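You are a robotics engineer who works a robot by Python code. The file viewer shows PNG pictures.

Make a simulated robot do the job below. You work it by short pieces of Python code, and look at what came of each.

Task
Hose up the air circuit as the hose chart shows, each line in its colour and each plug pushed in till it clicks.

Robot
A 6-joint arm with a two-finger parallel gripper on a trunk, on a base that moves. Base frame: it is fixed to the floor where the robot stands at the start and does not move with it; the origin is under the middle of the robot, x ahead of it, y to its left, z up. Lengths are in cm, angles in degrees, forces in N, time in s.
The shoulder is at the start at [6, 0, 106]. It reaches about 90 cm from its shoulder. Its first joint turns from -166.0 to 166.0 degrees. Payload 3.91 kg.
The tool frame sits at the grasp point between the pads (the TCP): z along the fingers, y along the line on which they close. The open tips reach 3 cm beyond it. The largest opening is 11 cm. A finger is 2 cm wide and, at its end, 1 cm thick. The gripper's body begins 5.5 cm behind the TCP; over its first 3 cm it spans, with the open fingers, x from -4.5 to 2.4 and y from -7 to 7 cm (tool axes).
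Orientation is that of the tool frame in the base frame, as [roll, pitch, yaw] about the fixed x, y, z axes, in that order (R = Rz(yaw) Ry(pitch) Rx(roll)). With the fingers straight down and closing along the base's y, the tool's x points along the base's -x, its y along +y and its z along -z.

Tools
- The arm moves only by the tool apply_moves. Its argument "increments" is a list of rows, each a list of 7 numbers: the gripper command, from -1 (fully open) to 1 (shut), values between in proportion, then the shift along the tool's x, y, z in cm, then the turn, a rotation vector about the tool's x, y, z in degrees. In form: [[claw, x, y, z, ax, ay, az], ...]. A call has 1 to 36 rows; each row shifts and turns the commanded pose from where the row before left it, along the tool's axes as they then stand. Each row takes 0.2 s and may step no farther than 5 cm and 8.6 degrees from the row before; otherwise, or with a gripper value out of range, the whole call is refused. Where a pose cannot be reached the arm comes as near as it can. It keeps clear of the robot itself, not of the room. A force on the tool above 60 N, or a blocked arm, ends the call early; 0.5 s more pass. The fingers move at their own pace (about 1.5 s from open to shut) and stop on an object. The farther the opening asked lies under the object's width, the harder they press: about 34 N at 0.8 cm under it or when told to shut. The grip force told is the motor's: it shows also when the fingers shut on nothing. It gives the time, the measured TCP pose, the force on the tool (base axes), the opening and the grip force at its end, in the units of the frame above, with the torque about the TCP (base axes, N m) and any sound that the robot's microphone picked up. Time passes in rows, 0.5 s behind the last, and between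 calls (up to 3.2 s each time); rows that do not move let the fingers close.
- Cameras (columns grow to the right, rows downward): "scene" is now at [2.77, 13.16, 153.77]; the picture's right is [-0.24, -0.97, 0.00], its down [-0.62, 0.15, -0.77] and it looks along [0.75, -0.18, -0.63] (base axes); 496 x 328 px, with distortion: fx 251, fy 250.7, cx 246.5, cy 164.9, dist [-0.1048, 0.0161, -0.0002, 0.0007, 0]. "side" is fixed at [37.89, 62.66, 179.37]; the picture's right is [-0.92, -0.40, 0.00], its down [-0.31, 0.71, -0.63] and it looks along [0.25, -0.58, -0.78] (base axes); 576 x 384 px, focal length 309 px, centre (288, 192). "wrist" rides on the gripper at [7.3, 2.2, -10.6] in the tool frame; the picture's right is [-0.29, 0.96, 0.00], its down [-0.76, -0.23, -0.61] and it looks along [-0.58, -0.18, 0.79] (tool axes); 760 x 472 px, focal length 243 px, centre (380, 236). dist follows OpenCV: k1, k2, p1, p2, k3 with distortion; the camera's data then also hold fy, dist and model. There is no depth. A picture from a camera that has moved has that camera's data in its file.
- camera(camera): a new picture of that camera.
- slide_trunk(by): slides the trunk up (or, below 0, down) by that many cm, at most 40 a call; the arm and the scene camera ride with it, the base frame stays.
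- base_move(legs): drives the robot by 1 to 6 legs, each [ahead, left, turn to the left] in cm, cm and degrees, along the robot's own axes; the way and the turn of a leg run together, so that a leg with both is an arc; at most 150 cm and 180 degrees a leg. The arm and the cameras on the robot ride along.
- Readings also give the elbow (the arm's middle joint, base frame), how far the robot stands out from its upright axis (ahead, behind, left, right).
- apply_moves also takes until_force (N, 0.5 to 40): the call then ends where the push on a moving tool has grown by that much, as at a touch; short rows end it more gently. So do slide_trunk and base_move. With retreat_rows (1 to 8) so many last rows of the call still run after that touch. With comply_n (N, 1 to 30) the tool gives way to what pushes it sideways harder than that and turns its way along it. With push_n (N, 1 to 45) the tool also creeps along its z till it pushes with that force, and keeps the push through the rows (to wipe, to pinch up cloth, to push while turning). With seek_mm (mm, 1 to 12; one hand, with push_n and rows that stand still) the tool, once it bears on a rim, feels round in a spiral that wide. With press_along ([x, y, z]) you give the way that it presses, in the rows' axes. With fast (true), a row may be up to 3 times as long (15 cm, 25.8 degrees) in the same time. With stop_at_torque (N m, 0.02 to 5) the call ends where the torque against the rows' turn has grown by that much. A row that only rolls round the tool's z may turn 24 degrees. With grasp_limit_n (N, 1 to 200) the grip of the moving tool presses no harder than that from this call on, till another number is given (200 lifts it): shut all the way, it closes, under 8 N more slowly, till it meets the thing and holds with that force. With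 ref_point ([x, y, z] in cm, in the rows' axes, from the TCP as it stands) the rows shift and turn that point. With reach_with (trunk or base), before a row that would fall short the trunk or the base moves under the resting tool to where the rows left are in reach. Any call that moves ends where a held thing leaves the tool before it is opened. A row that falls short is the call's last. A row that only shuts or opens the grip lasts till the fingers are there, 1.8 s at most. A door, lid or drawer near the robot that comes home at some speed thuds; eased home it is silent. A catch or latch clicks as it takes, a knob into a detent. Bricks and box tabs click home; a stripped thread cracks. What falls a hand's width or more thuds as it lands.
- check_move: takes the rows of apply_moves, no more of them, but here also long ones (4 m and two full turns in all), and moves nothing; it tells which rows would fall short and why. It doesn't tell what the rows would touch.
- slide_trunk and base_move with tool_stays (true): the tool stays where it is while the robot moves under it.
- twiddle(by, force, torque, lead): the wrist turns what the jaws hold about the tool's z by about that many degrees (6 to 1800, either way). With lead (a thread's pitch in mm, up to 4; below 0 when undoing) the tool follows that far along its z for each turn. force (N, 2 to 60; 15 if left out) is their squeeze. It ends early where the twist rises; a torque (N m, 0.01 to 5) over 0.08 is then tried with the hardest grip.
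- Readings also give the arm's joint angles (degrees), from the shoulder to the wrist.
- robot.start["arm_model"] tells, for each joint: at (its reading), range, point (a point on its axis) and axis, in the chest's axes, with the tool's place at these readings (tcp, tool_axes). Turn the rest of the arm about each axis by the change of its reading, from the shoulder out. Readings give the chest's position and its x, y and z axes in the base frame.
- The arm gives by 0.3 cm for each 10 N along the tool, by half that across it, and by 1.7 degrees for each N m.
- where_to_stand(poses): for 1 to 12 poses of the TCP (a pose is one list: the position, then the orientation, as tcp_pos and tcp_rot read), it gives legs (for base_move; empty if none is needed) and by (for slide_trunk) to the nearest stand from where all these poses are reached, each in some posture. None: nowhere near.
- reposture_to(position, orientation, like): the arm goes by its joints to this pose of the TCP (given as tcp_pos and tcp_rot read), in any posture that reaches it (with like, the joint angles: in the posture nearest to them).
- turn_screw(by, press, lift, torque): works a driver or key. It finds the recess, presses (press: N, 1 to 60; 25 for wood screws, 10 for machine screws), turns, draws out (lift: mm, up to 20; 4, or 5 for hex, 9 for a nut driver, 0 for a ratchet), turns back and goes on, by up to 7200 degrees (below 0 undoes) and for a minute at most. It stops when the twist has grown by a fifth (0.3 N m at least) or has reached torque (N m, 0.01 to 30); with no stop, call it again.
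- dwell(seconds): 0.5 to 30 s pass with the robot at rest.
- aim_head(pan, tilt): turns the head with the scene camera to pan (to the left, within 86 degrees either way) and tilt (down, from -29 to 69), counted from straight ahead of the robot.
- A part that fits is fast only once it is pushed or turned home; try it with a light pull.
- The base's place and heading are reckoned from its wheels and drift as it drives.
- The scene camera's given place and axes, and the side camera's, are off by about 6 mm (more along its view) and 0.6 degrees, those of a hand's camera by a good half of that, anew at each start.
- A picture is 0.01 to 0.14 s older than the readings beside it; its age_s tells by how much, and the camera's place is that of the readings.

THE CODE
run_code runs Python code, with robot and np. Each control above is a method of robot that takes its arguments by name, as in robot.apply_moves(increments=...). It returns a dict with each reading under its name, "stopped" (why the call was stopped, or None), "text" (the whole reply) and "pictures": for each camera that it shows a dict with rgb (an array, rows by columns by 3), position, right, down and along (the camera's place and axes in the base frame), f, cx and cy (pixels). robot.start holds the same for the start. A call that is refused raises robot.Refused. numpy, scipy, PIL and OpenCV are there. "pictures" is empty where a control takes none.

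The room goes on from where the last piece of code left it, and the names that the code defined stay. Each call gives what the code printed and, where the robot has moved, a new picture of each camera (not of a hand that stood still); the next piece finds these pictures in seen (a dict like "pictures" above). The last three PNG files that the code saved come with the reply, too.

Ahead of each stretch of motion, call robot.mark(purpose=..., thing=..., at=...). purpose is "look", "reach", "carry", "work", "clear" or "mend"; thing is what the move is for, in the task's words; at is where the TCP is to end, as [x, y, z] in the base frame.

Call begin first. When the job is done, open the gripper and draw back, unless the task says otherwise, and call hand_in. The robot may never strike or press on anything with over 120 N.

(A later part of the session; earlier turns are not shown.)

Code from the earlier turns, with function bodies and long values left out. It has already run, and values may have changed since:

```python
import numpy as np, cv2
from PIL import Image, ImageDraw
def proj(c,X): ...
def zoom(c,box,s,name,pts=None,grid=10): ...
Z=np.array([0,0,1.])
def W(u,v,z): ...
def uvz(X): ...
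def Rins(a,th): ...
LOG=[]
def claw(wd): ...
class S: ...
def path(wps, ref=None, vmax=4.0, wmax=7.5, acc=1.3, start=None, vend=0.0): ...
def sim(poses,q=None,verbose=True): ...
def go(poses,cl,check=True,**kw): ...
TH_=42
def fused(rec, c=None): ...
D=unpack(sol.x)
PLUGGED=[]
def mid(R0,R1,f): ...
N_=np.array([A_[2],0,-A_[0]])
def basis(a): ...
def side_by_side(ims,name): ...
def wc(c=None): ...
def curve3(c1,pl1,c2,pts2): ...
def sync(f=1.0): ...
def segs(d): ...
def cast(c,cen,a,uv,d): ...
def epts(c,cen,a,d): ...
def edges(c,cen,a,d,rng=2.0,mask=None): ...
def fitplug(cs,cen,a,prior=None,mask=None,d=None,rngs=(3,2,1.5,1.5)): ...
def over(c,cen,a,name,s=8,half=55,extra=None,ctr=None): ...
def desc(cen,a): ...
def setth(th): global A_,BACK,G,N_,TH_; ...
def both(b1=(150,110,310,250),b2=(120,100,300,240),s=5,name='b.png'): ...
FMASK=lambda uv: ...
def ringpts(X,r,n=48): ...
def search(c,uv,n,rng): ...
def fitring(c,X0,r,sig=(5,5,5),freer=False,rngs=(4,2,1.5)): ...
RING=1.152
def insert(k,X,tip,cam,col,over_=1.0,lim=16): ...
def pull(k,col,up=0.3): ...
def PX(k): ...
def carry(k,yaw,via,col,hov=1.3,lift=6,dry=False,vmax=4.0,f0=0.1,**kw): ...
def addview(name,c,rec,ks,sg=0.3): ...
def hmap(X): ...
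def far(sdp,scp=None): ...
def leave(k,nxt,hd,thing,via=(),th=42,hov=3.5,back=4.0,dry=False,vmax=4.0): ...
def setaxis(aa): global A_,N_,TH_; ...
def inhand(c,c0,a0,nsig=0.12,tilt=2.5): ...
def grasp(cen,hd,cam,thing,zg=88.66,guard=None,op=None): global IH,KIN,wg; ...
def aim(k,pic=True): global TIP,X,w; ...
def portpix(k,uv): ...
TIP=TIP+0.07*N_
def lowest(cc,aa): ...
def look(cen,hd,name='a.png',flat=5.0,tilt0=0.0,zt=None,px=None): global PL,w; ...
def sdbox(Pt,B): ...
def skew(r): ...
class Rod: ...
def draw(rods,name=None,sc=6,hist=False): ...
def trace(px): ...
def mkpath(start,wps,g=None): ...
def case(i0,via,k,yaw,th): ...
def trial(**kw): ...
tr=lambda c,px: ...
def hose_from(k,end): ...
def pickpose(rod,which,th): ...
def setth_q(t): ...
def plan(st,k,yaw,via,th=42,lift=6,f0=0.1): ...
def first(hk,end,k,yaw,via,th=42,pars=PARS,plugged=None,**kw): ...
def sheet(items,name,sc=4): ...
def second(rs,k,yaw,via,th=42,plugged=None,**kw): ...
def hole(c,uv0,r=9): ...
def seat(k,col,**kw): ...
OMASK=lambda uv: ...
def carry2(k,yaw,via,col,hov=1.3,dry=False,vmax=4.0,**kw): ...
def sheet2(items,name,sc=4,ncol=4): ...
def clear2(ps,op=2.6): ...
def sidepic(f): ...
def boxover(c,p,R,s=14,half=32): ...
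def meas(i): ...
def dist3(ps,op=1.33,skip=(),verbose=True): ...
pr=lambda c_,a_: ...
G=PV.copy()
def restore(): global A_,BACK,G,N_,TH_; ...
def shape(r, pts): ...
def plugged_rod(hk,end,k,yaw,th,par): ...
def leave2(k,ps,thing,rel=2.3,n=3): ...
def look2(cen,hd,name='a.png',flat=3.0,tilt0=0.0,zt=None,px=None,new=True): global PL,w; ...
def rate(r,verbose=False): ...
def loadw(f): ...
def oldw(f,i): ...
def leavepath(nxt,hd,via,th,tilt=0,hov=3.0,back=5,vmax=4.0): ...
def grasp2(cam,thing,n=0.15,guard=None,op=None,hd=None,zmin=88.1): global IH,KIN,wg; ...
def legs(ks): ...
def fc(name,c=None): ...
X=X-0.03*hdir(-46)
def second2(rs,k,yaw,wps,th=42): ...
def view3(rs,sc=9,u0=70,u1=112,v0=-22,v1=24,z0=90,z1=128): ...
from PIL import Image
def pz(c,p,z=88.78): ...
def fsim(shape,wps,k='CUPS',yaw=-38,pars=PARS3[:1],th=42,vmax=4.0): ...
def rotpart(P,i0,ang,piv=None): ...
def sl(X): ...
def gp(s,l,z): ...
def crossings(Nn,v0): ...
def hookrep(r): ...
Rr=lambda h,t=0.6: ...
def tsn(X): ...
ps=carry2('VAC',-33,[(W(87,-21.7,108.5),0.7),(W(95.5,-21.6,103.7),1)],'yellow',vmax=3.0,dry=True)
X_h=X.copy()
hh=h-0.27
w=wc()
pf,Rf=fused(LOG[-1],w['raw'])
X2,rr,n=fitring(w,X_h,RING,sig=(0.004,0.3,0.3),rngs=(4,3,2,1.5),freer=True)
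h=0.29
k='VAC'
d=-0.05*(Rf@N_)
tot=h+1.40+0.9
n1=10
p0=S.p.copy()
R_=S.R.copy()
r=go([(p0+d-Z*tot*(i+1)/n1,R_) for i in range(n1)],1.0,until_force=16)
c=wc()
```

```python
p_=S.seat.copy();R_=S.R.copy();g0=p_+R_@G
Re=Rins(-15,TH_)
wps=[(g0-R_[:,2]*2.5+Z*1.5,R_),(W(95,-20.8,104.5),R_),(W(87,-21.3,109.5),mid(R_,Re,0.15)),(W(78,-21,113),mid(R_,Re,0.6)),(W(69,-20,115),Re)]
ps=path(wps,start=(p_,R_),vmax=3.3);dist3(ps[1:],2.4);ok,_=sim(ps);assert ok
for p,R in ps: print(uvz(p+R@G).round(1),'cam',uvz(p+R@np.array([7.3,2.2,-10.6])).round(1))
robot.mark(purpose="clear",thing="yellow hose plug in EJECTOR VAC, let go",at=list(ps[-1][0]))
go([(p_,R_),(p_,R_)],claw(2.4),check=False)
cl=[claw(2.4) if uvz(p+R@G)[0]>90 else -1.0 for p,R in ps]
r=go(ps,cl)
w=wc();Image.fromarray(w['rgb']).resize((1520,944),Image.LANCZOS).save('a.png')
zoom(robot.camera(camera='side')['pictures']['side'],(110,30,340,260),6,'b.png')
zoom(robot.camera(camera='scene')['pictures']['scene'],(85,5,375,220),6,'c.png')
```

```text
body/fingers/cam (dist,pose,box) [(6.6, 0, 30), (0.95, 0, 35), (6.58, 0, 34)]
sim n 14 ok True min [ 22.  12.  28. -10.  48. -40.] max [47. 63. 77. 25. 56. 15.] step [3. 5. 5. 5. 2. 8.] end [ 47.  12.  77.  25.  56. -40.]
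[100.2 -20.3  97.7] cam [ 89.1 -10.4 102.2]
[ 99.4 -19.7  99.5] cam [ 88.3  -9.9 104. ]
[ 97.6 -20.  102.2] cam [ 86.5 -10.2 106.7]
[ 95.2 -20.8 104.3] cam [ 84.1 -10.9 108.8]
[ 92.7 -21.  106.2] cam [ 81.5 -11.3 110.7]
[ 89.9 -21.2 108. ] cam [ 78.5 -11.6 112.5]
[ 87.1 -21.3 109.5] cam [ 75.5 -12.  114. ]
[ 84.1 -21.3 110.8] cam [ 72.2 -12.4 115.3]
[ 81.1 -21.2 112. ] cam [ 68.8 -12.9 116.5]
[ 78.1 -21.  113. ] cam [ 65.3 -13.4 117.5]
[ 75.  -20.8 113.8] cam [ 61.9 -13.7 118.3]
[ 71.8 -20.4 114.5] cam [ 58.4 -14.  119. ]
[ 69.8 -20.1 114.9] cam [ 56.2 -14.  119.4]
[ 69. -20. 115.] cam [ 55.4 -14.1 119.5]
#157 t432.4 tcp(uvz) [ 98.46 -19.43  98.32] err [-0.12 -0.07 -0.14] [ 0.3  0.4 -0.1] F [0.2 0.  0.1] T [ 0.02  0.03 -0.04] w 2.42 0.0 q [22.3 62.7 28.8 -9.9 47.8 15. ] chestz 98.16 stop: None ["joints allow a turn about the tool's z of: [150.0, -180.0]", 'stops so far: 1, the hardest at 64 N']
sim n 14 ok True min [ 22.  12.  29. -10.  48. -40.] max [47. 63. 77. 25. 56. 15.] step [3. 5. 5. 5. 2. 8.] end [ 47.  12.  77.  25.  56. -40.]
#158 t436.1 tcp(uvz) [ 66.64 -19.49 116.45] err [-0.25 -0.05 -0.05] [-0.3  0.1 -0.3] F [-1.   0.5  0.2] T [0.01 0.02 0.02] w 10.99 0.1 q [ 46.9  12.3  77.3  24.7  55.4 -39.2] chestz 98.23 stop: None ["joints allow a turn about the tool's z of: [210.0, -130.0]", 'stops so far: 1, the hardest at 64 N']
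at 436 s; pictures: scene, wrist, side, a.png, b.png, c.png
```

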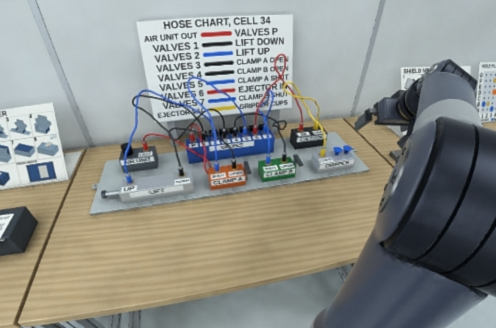

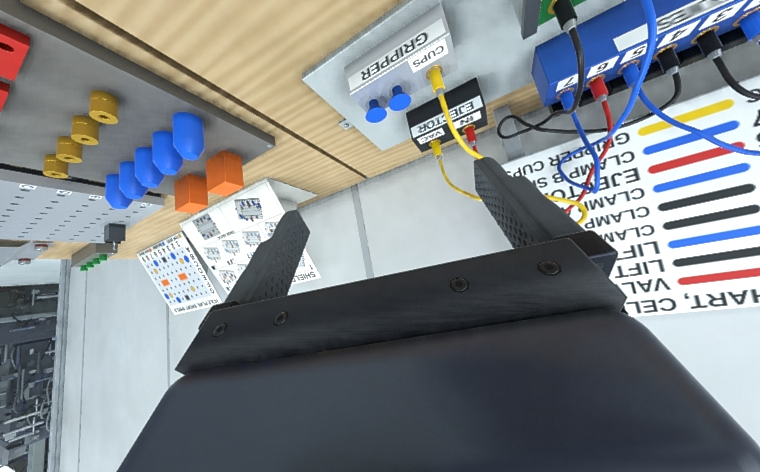

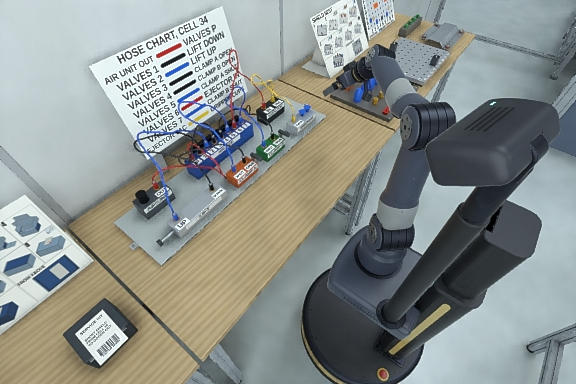

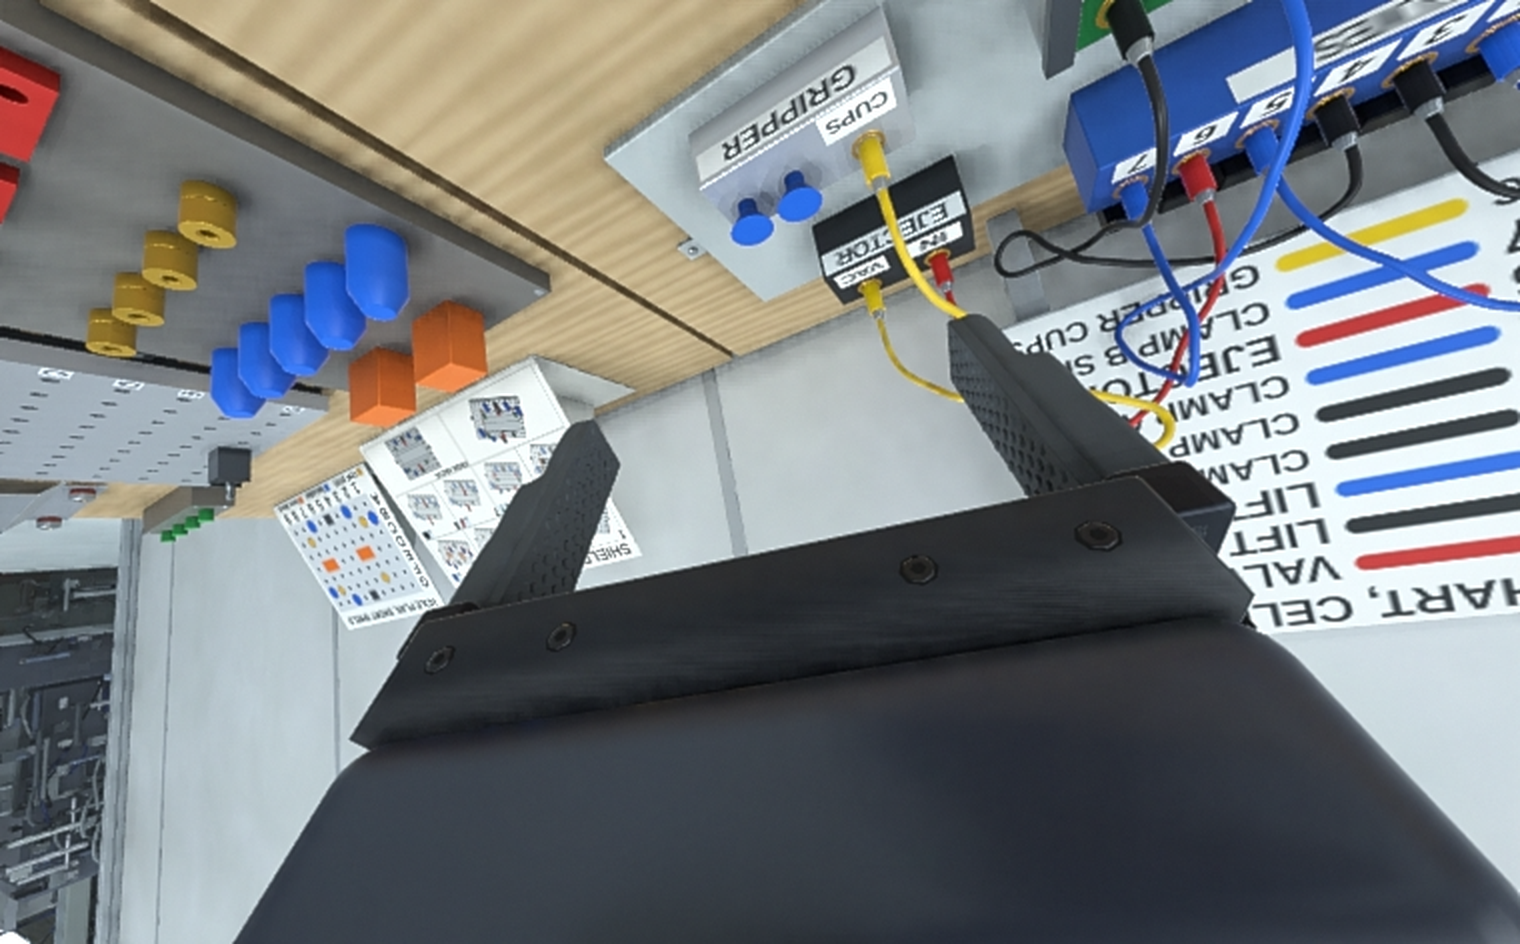

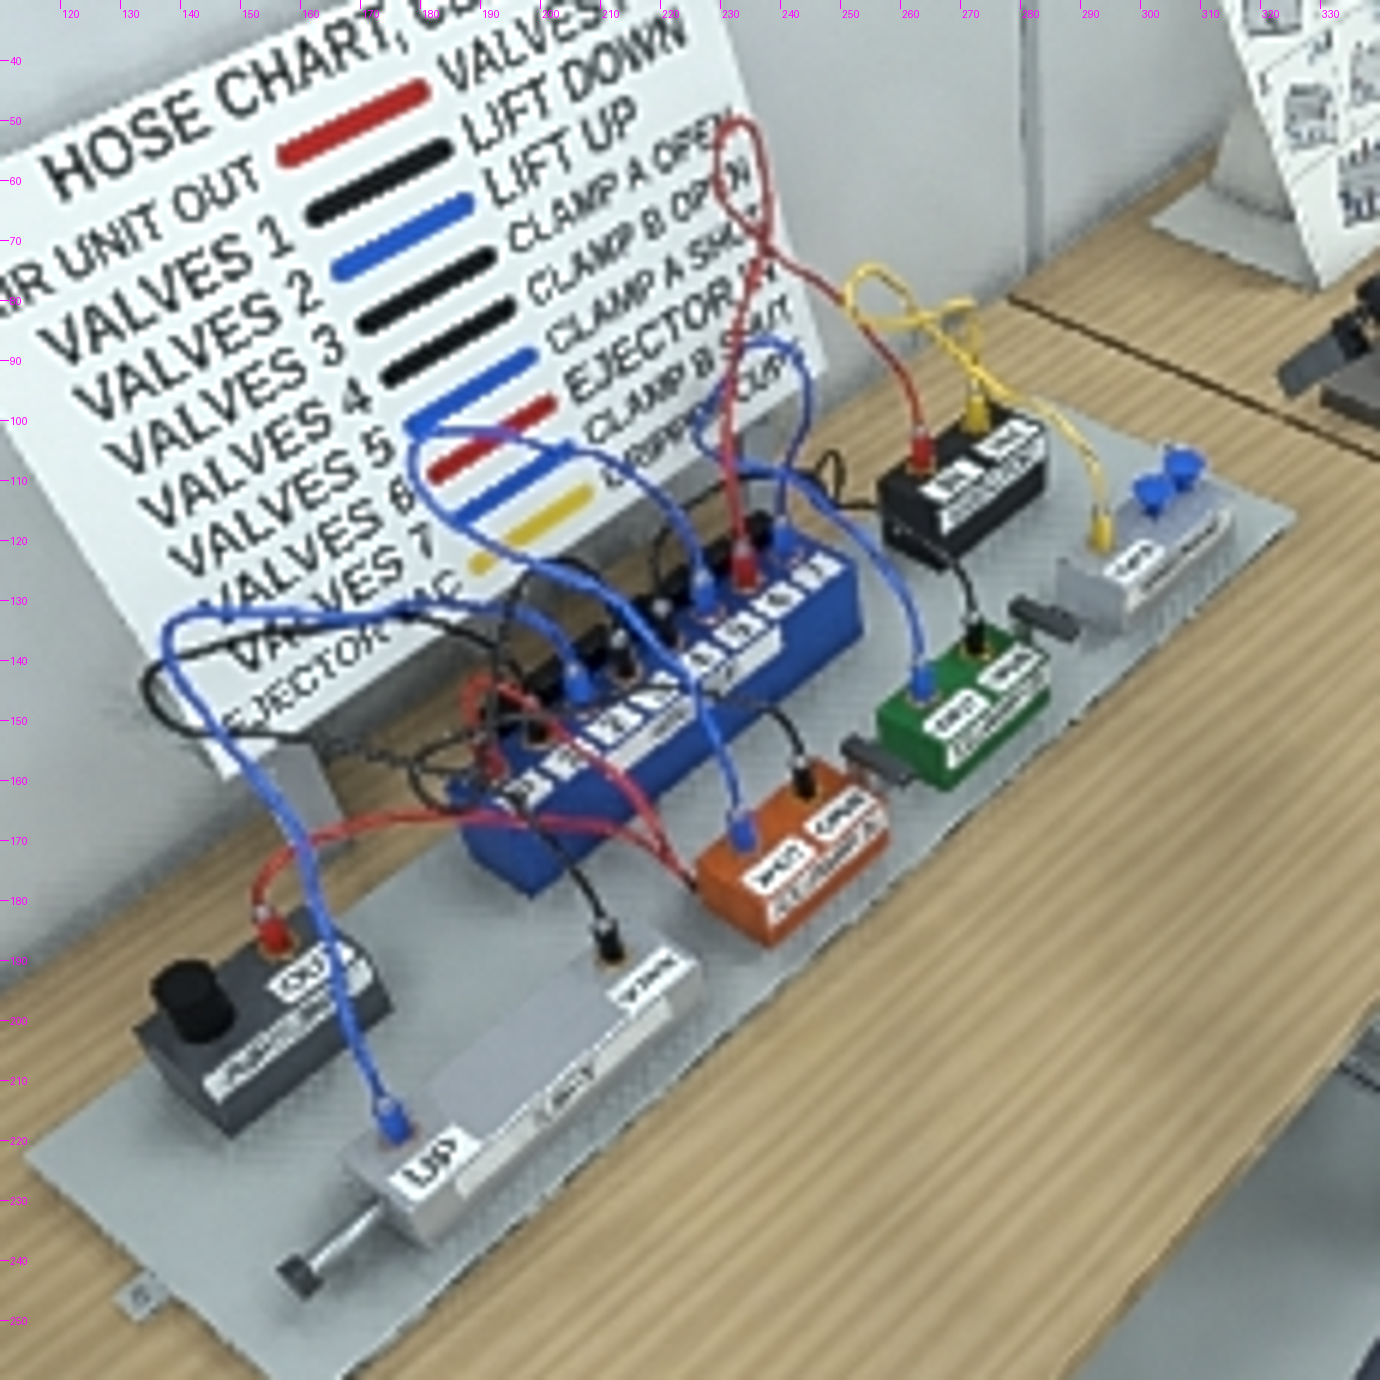

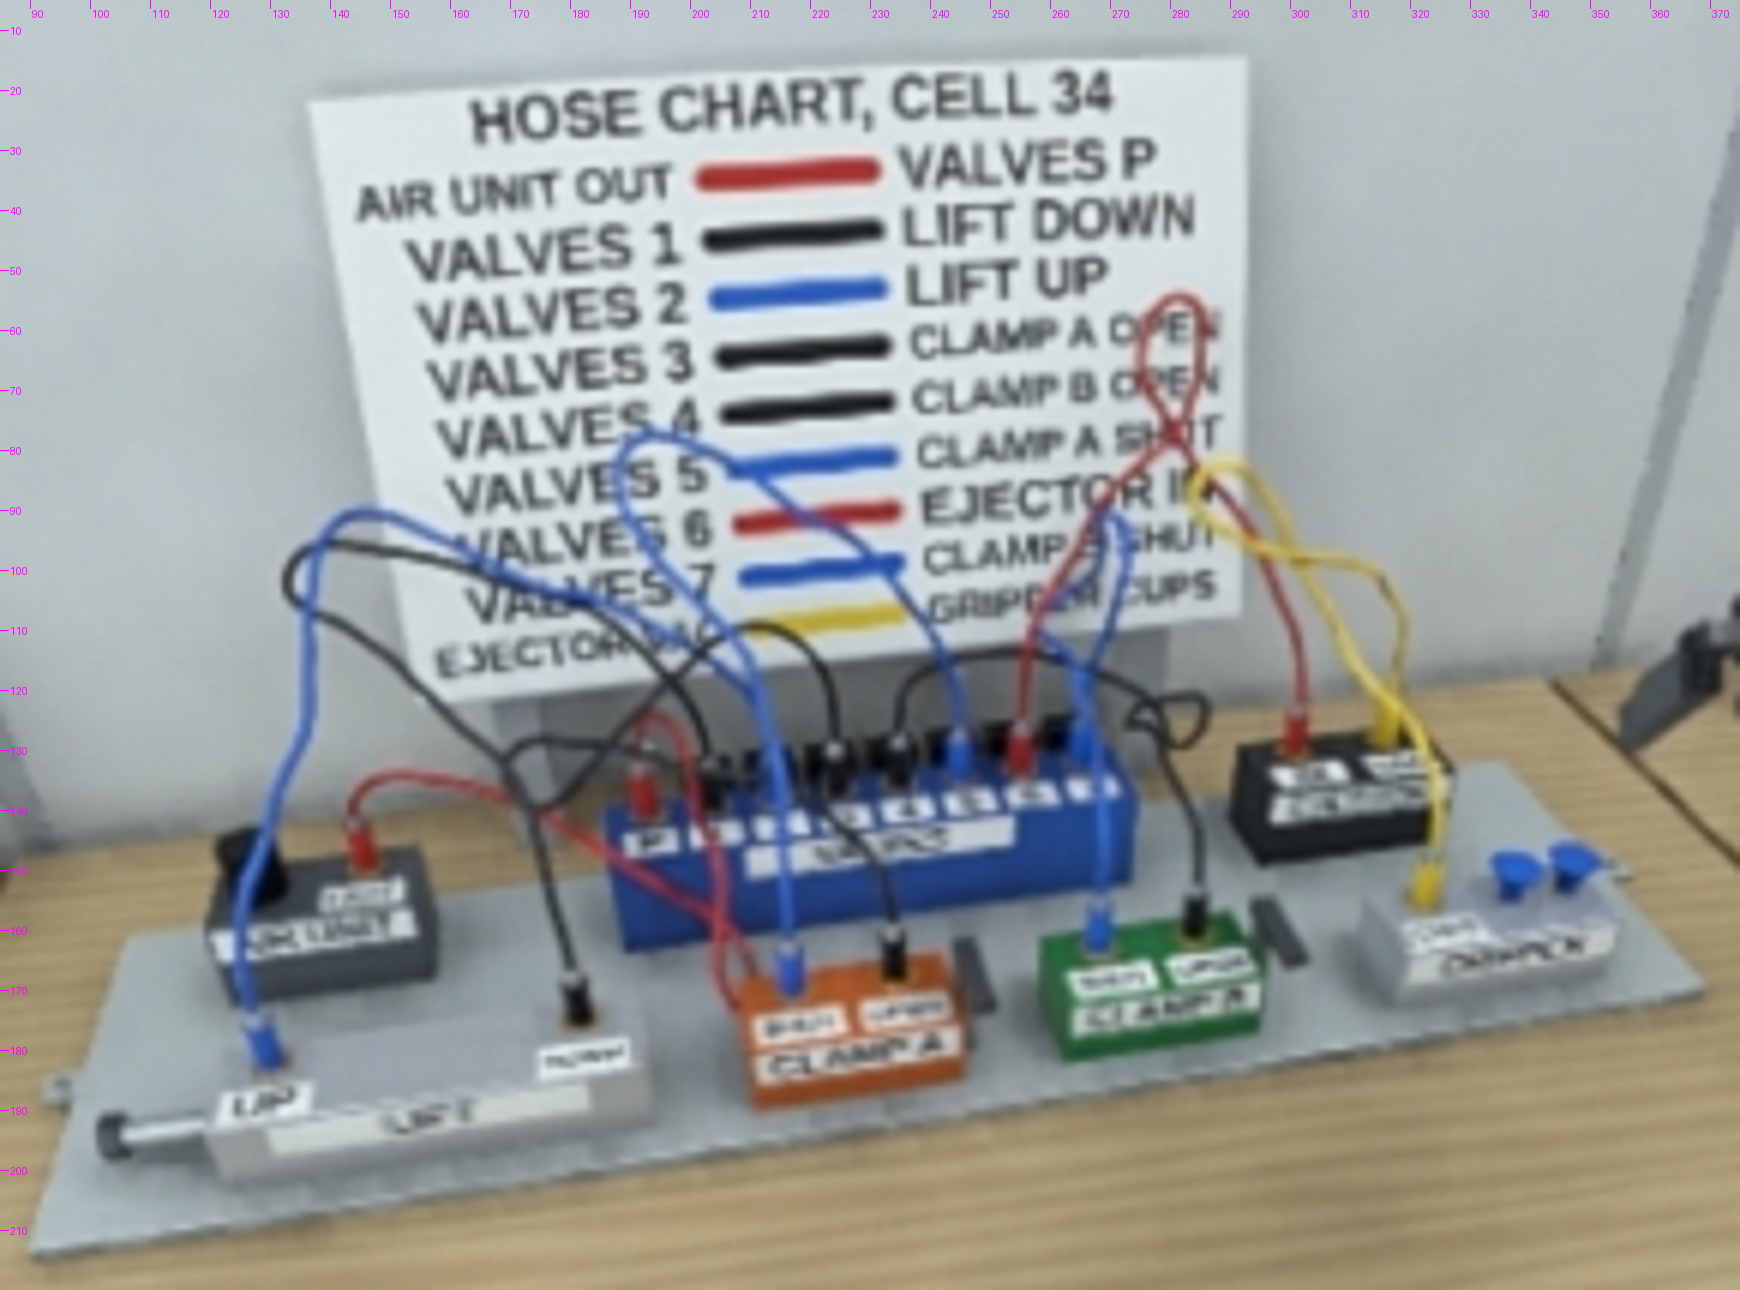

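```python
a=robot.start['pictures']['side']['rgb'];b=robot.camera(camera='side')['pictures']['side']['rgb']
Image.fromarray(np.vstack([a,b])).resize((1152,1536),Image.LANCZOS).save('a.png')
import re
snd=[(i,re.findall(r'heard: [^\n]*',L['r']['text'])) for i,L in enumerate(LOG) if 'heard' in L['r']['text']]
print(len(snd),snd);print(len(PLUGGED),PLUGGED)
print([ (i,L['r']['stopped'][:70]) for i,L in enumerate(LOG) if L['r'].get('stopped')])
# where each seated sleeve should appear in the side and scene pictures
ims=[]
for nm,box,s in(('side',(140,90,320,230),8),):
    c=fc(nm);im=zoom(c,box,s,None,grid=1000);d=ImageDraw.Draw(im)
    for k in PLUGGED:
        for dz in(0,2.7):
            x,y=np.ravel(proj(c,(PX(k)+Z*dz)[None]));x=(x+0.5-box[0])*s;y=(y+0.5-box[1])*s;d.ellipse([x-3,y-3,x+3,y+3],fill='lime')
    im.save('b.png')
```

```text
19 [(7, ['heard: snap']), (13, ['heard: thud']), (27, ['heard: snap']), (33, ['heard: snap']), (41, ['heard: snap']), (48, ['heard: snap']), (55, ['heard: snap']), (61, ['heard: snap']), (72, ['heard: snap']), (78, ['heard: snap']), (95, ['heard: snap']), (101, ['heard: snap']), (108, ['heard: snap']), (115, ['heard: snap']), (122, ['heard: snap']), (128, ['heard: snap']), (136, ['heard: snap']), (147, ['heard: snap']), (155, ['heard: snap'])]
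18 ['P', 'OUT', 'DOWN', 'V1', 'UP', 'V2', 'AO', 'V3', 'BO', 'V4', 'AS', 'V5', 'IN', 'V6', 'BS', 'V7', 'CUPS', 'VAC']
[(6, 'stopped in row 9: the force on the tool changed by as much as was aske'), (13, 'stopped in row 16: the force on the tool passed its limit at 64 N (the'), (18, 'stopped in row 4: the force on the tool changed by as much as was aske'), (54, 'stopped in row 9: the force on the tool changed by as much as was aske'), (128, 'stopped in row 12: the force on the tool changed by as much as was ask'), (144, 'stopped in row 9: the force on the tool changed by as much as was aske')]
at 436 s; pictures: a.png, b.png
```

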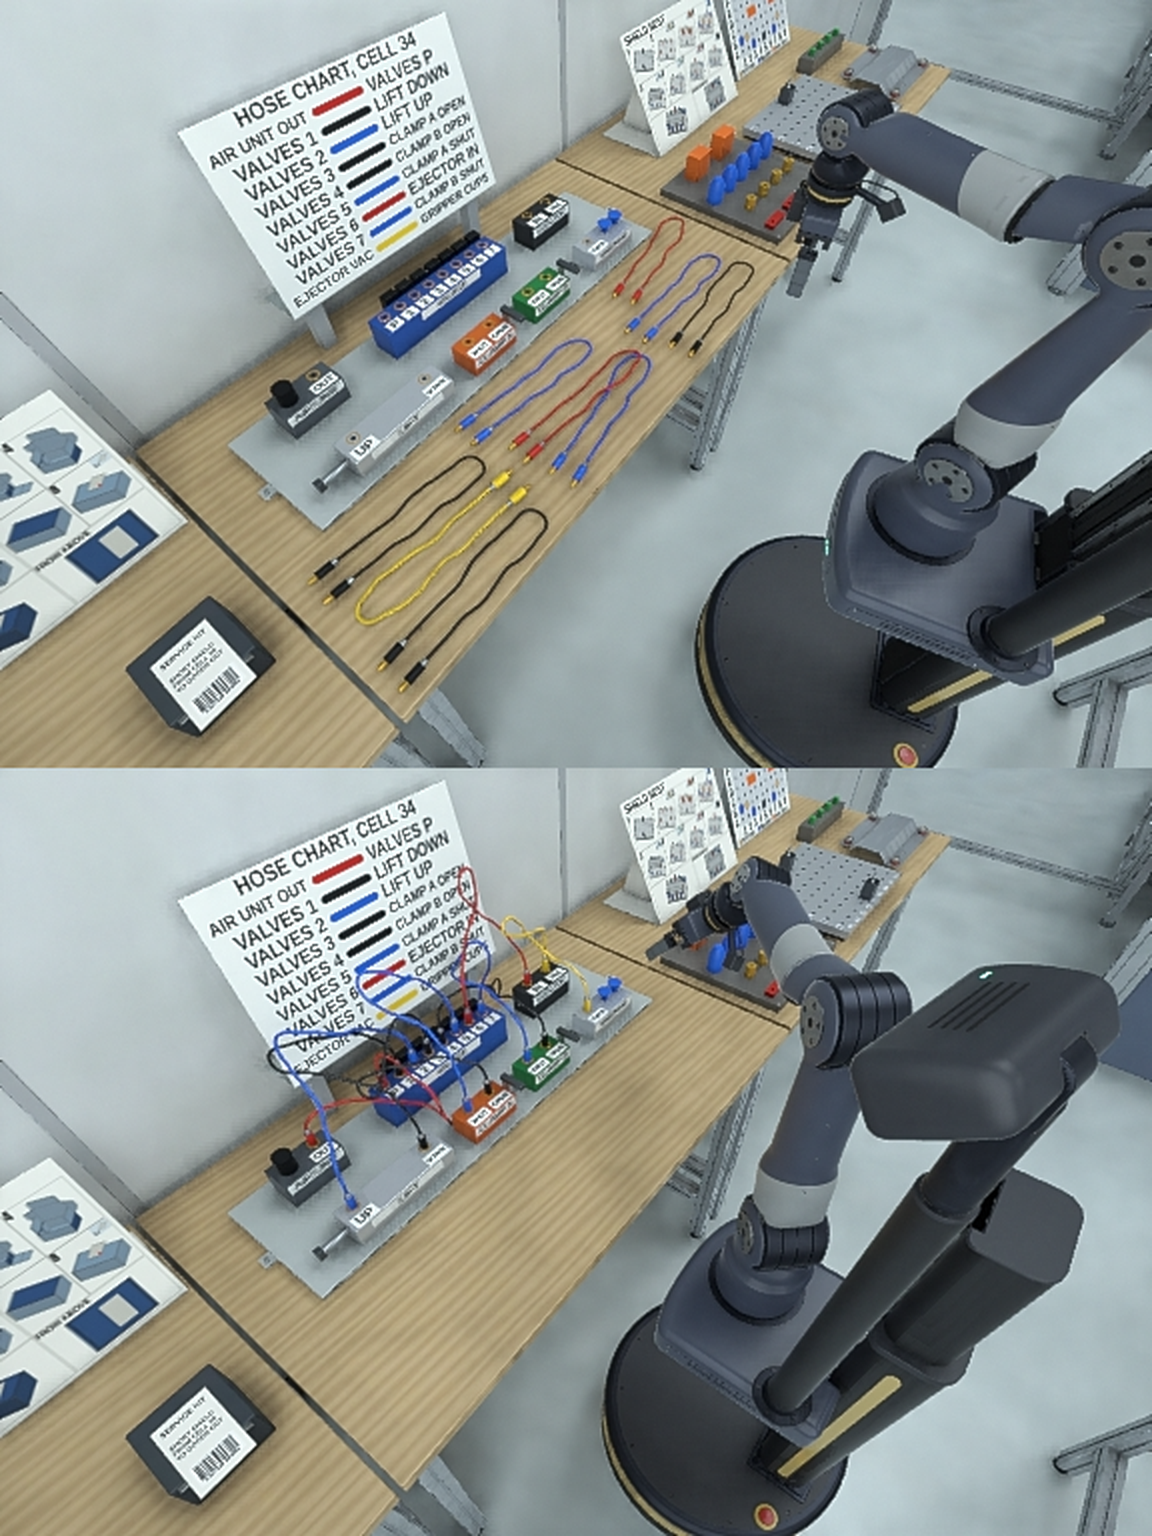

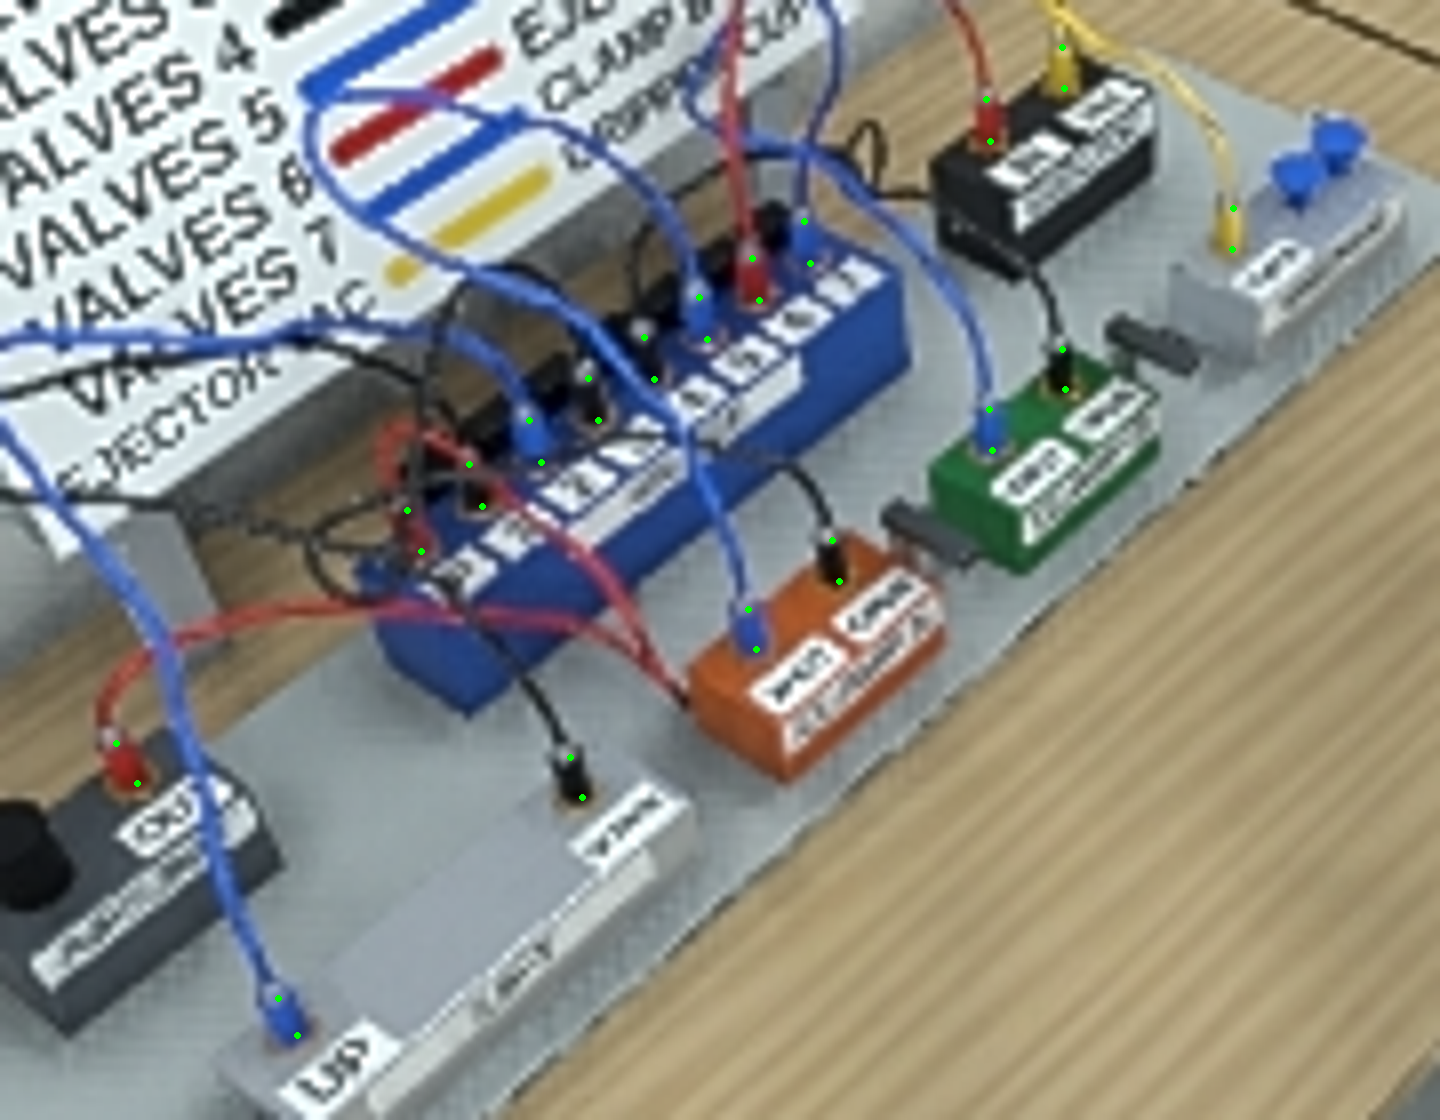

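Request:
hand_in()

```text
Handed in.
```

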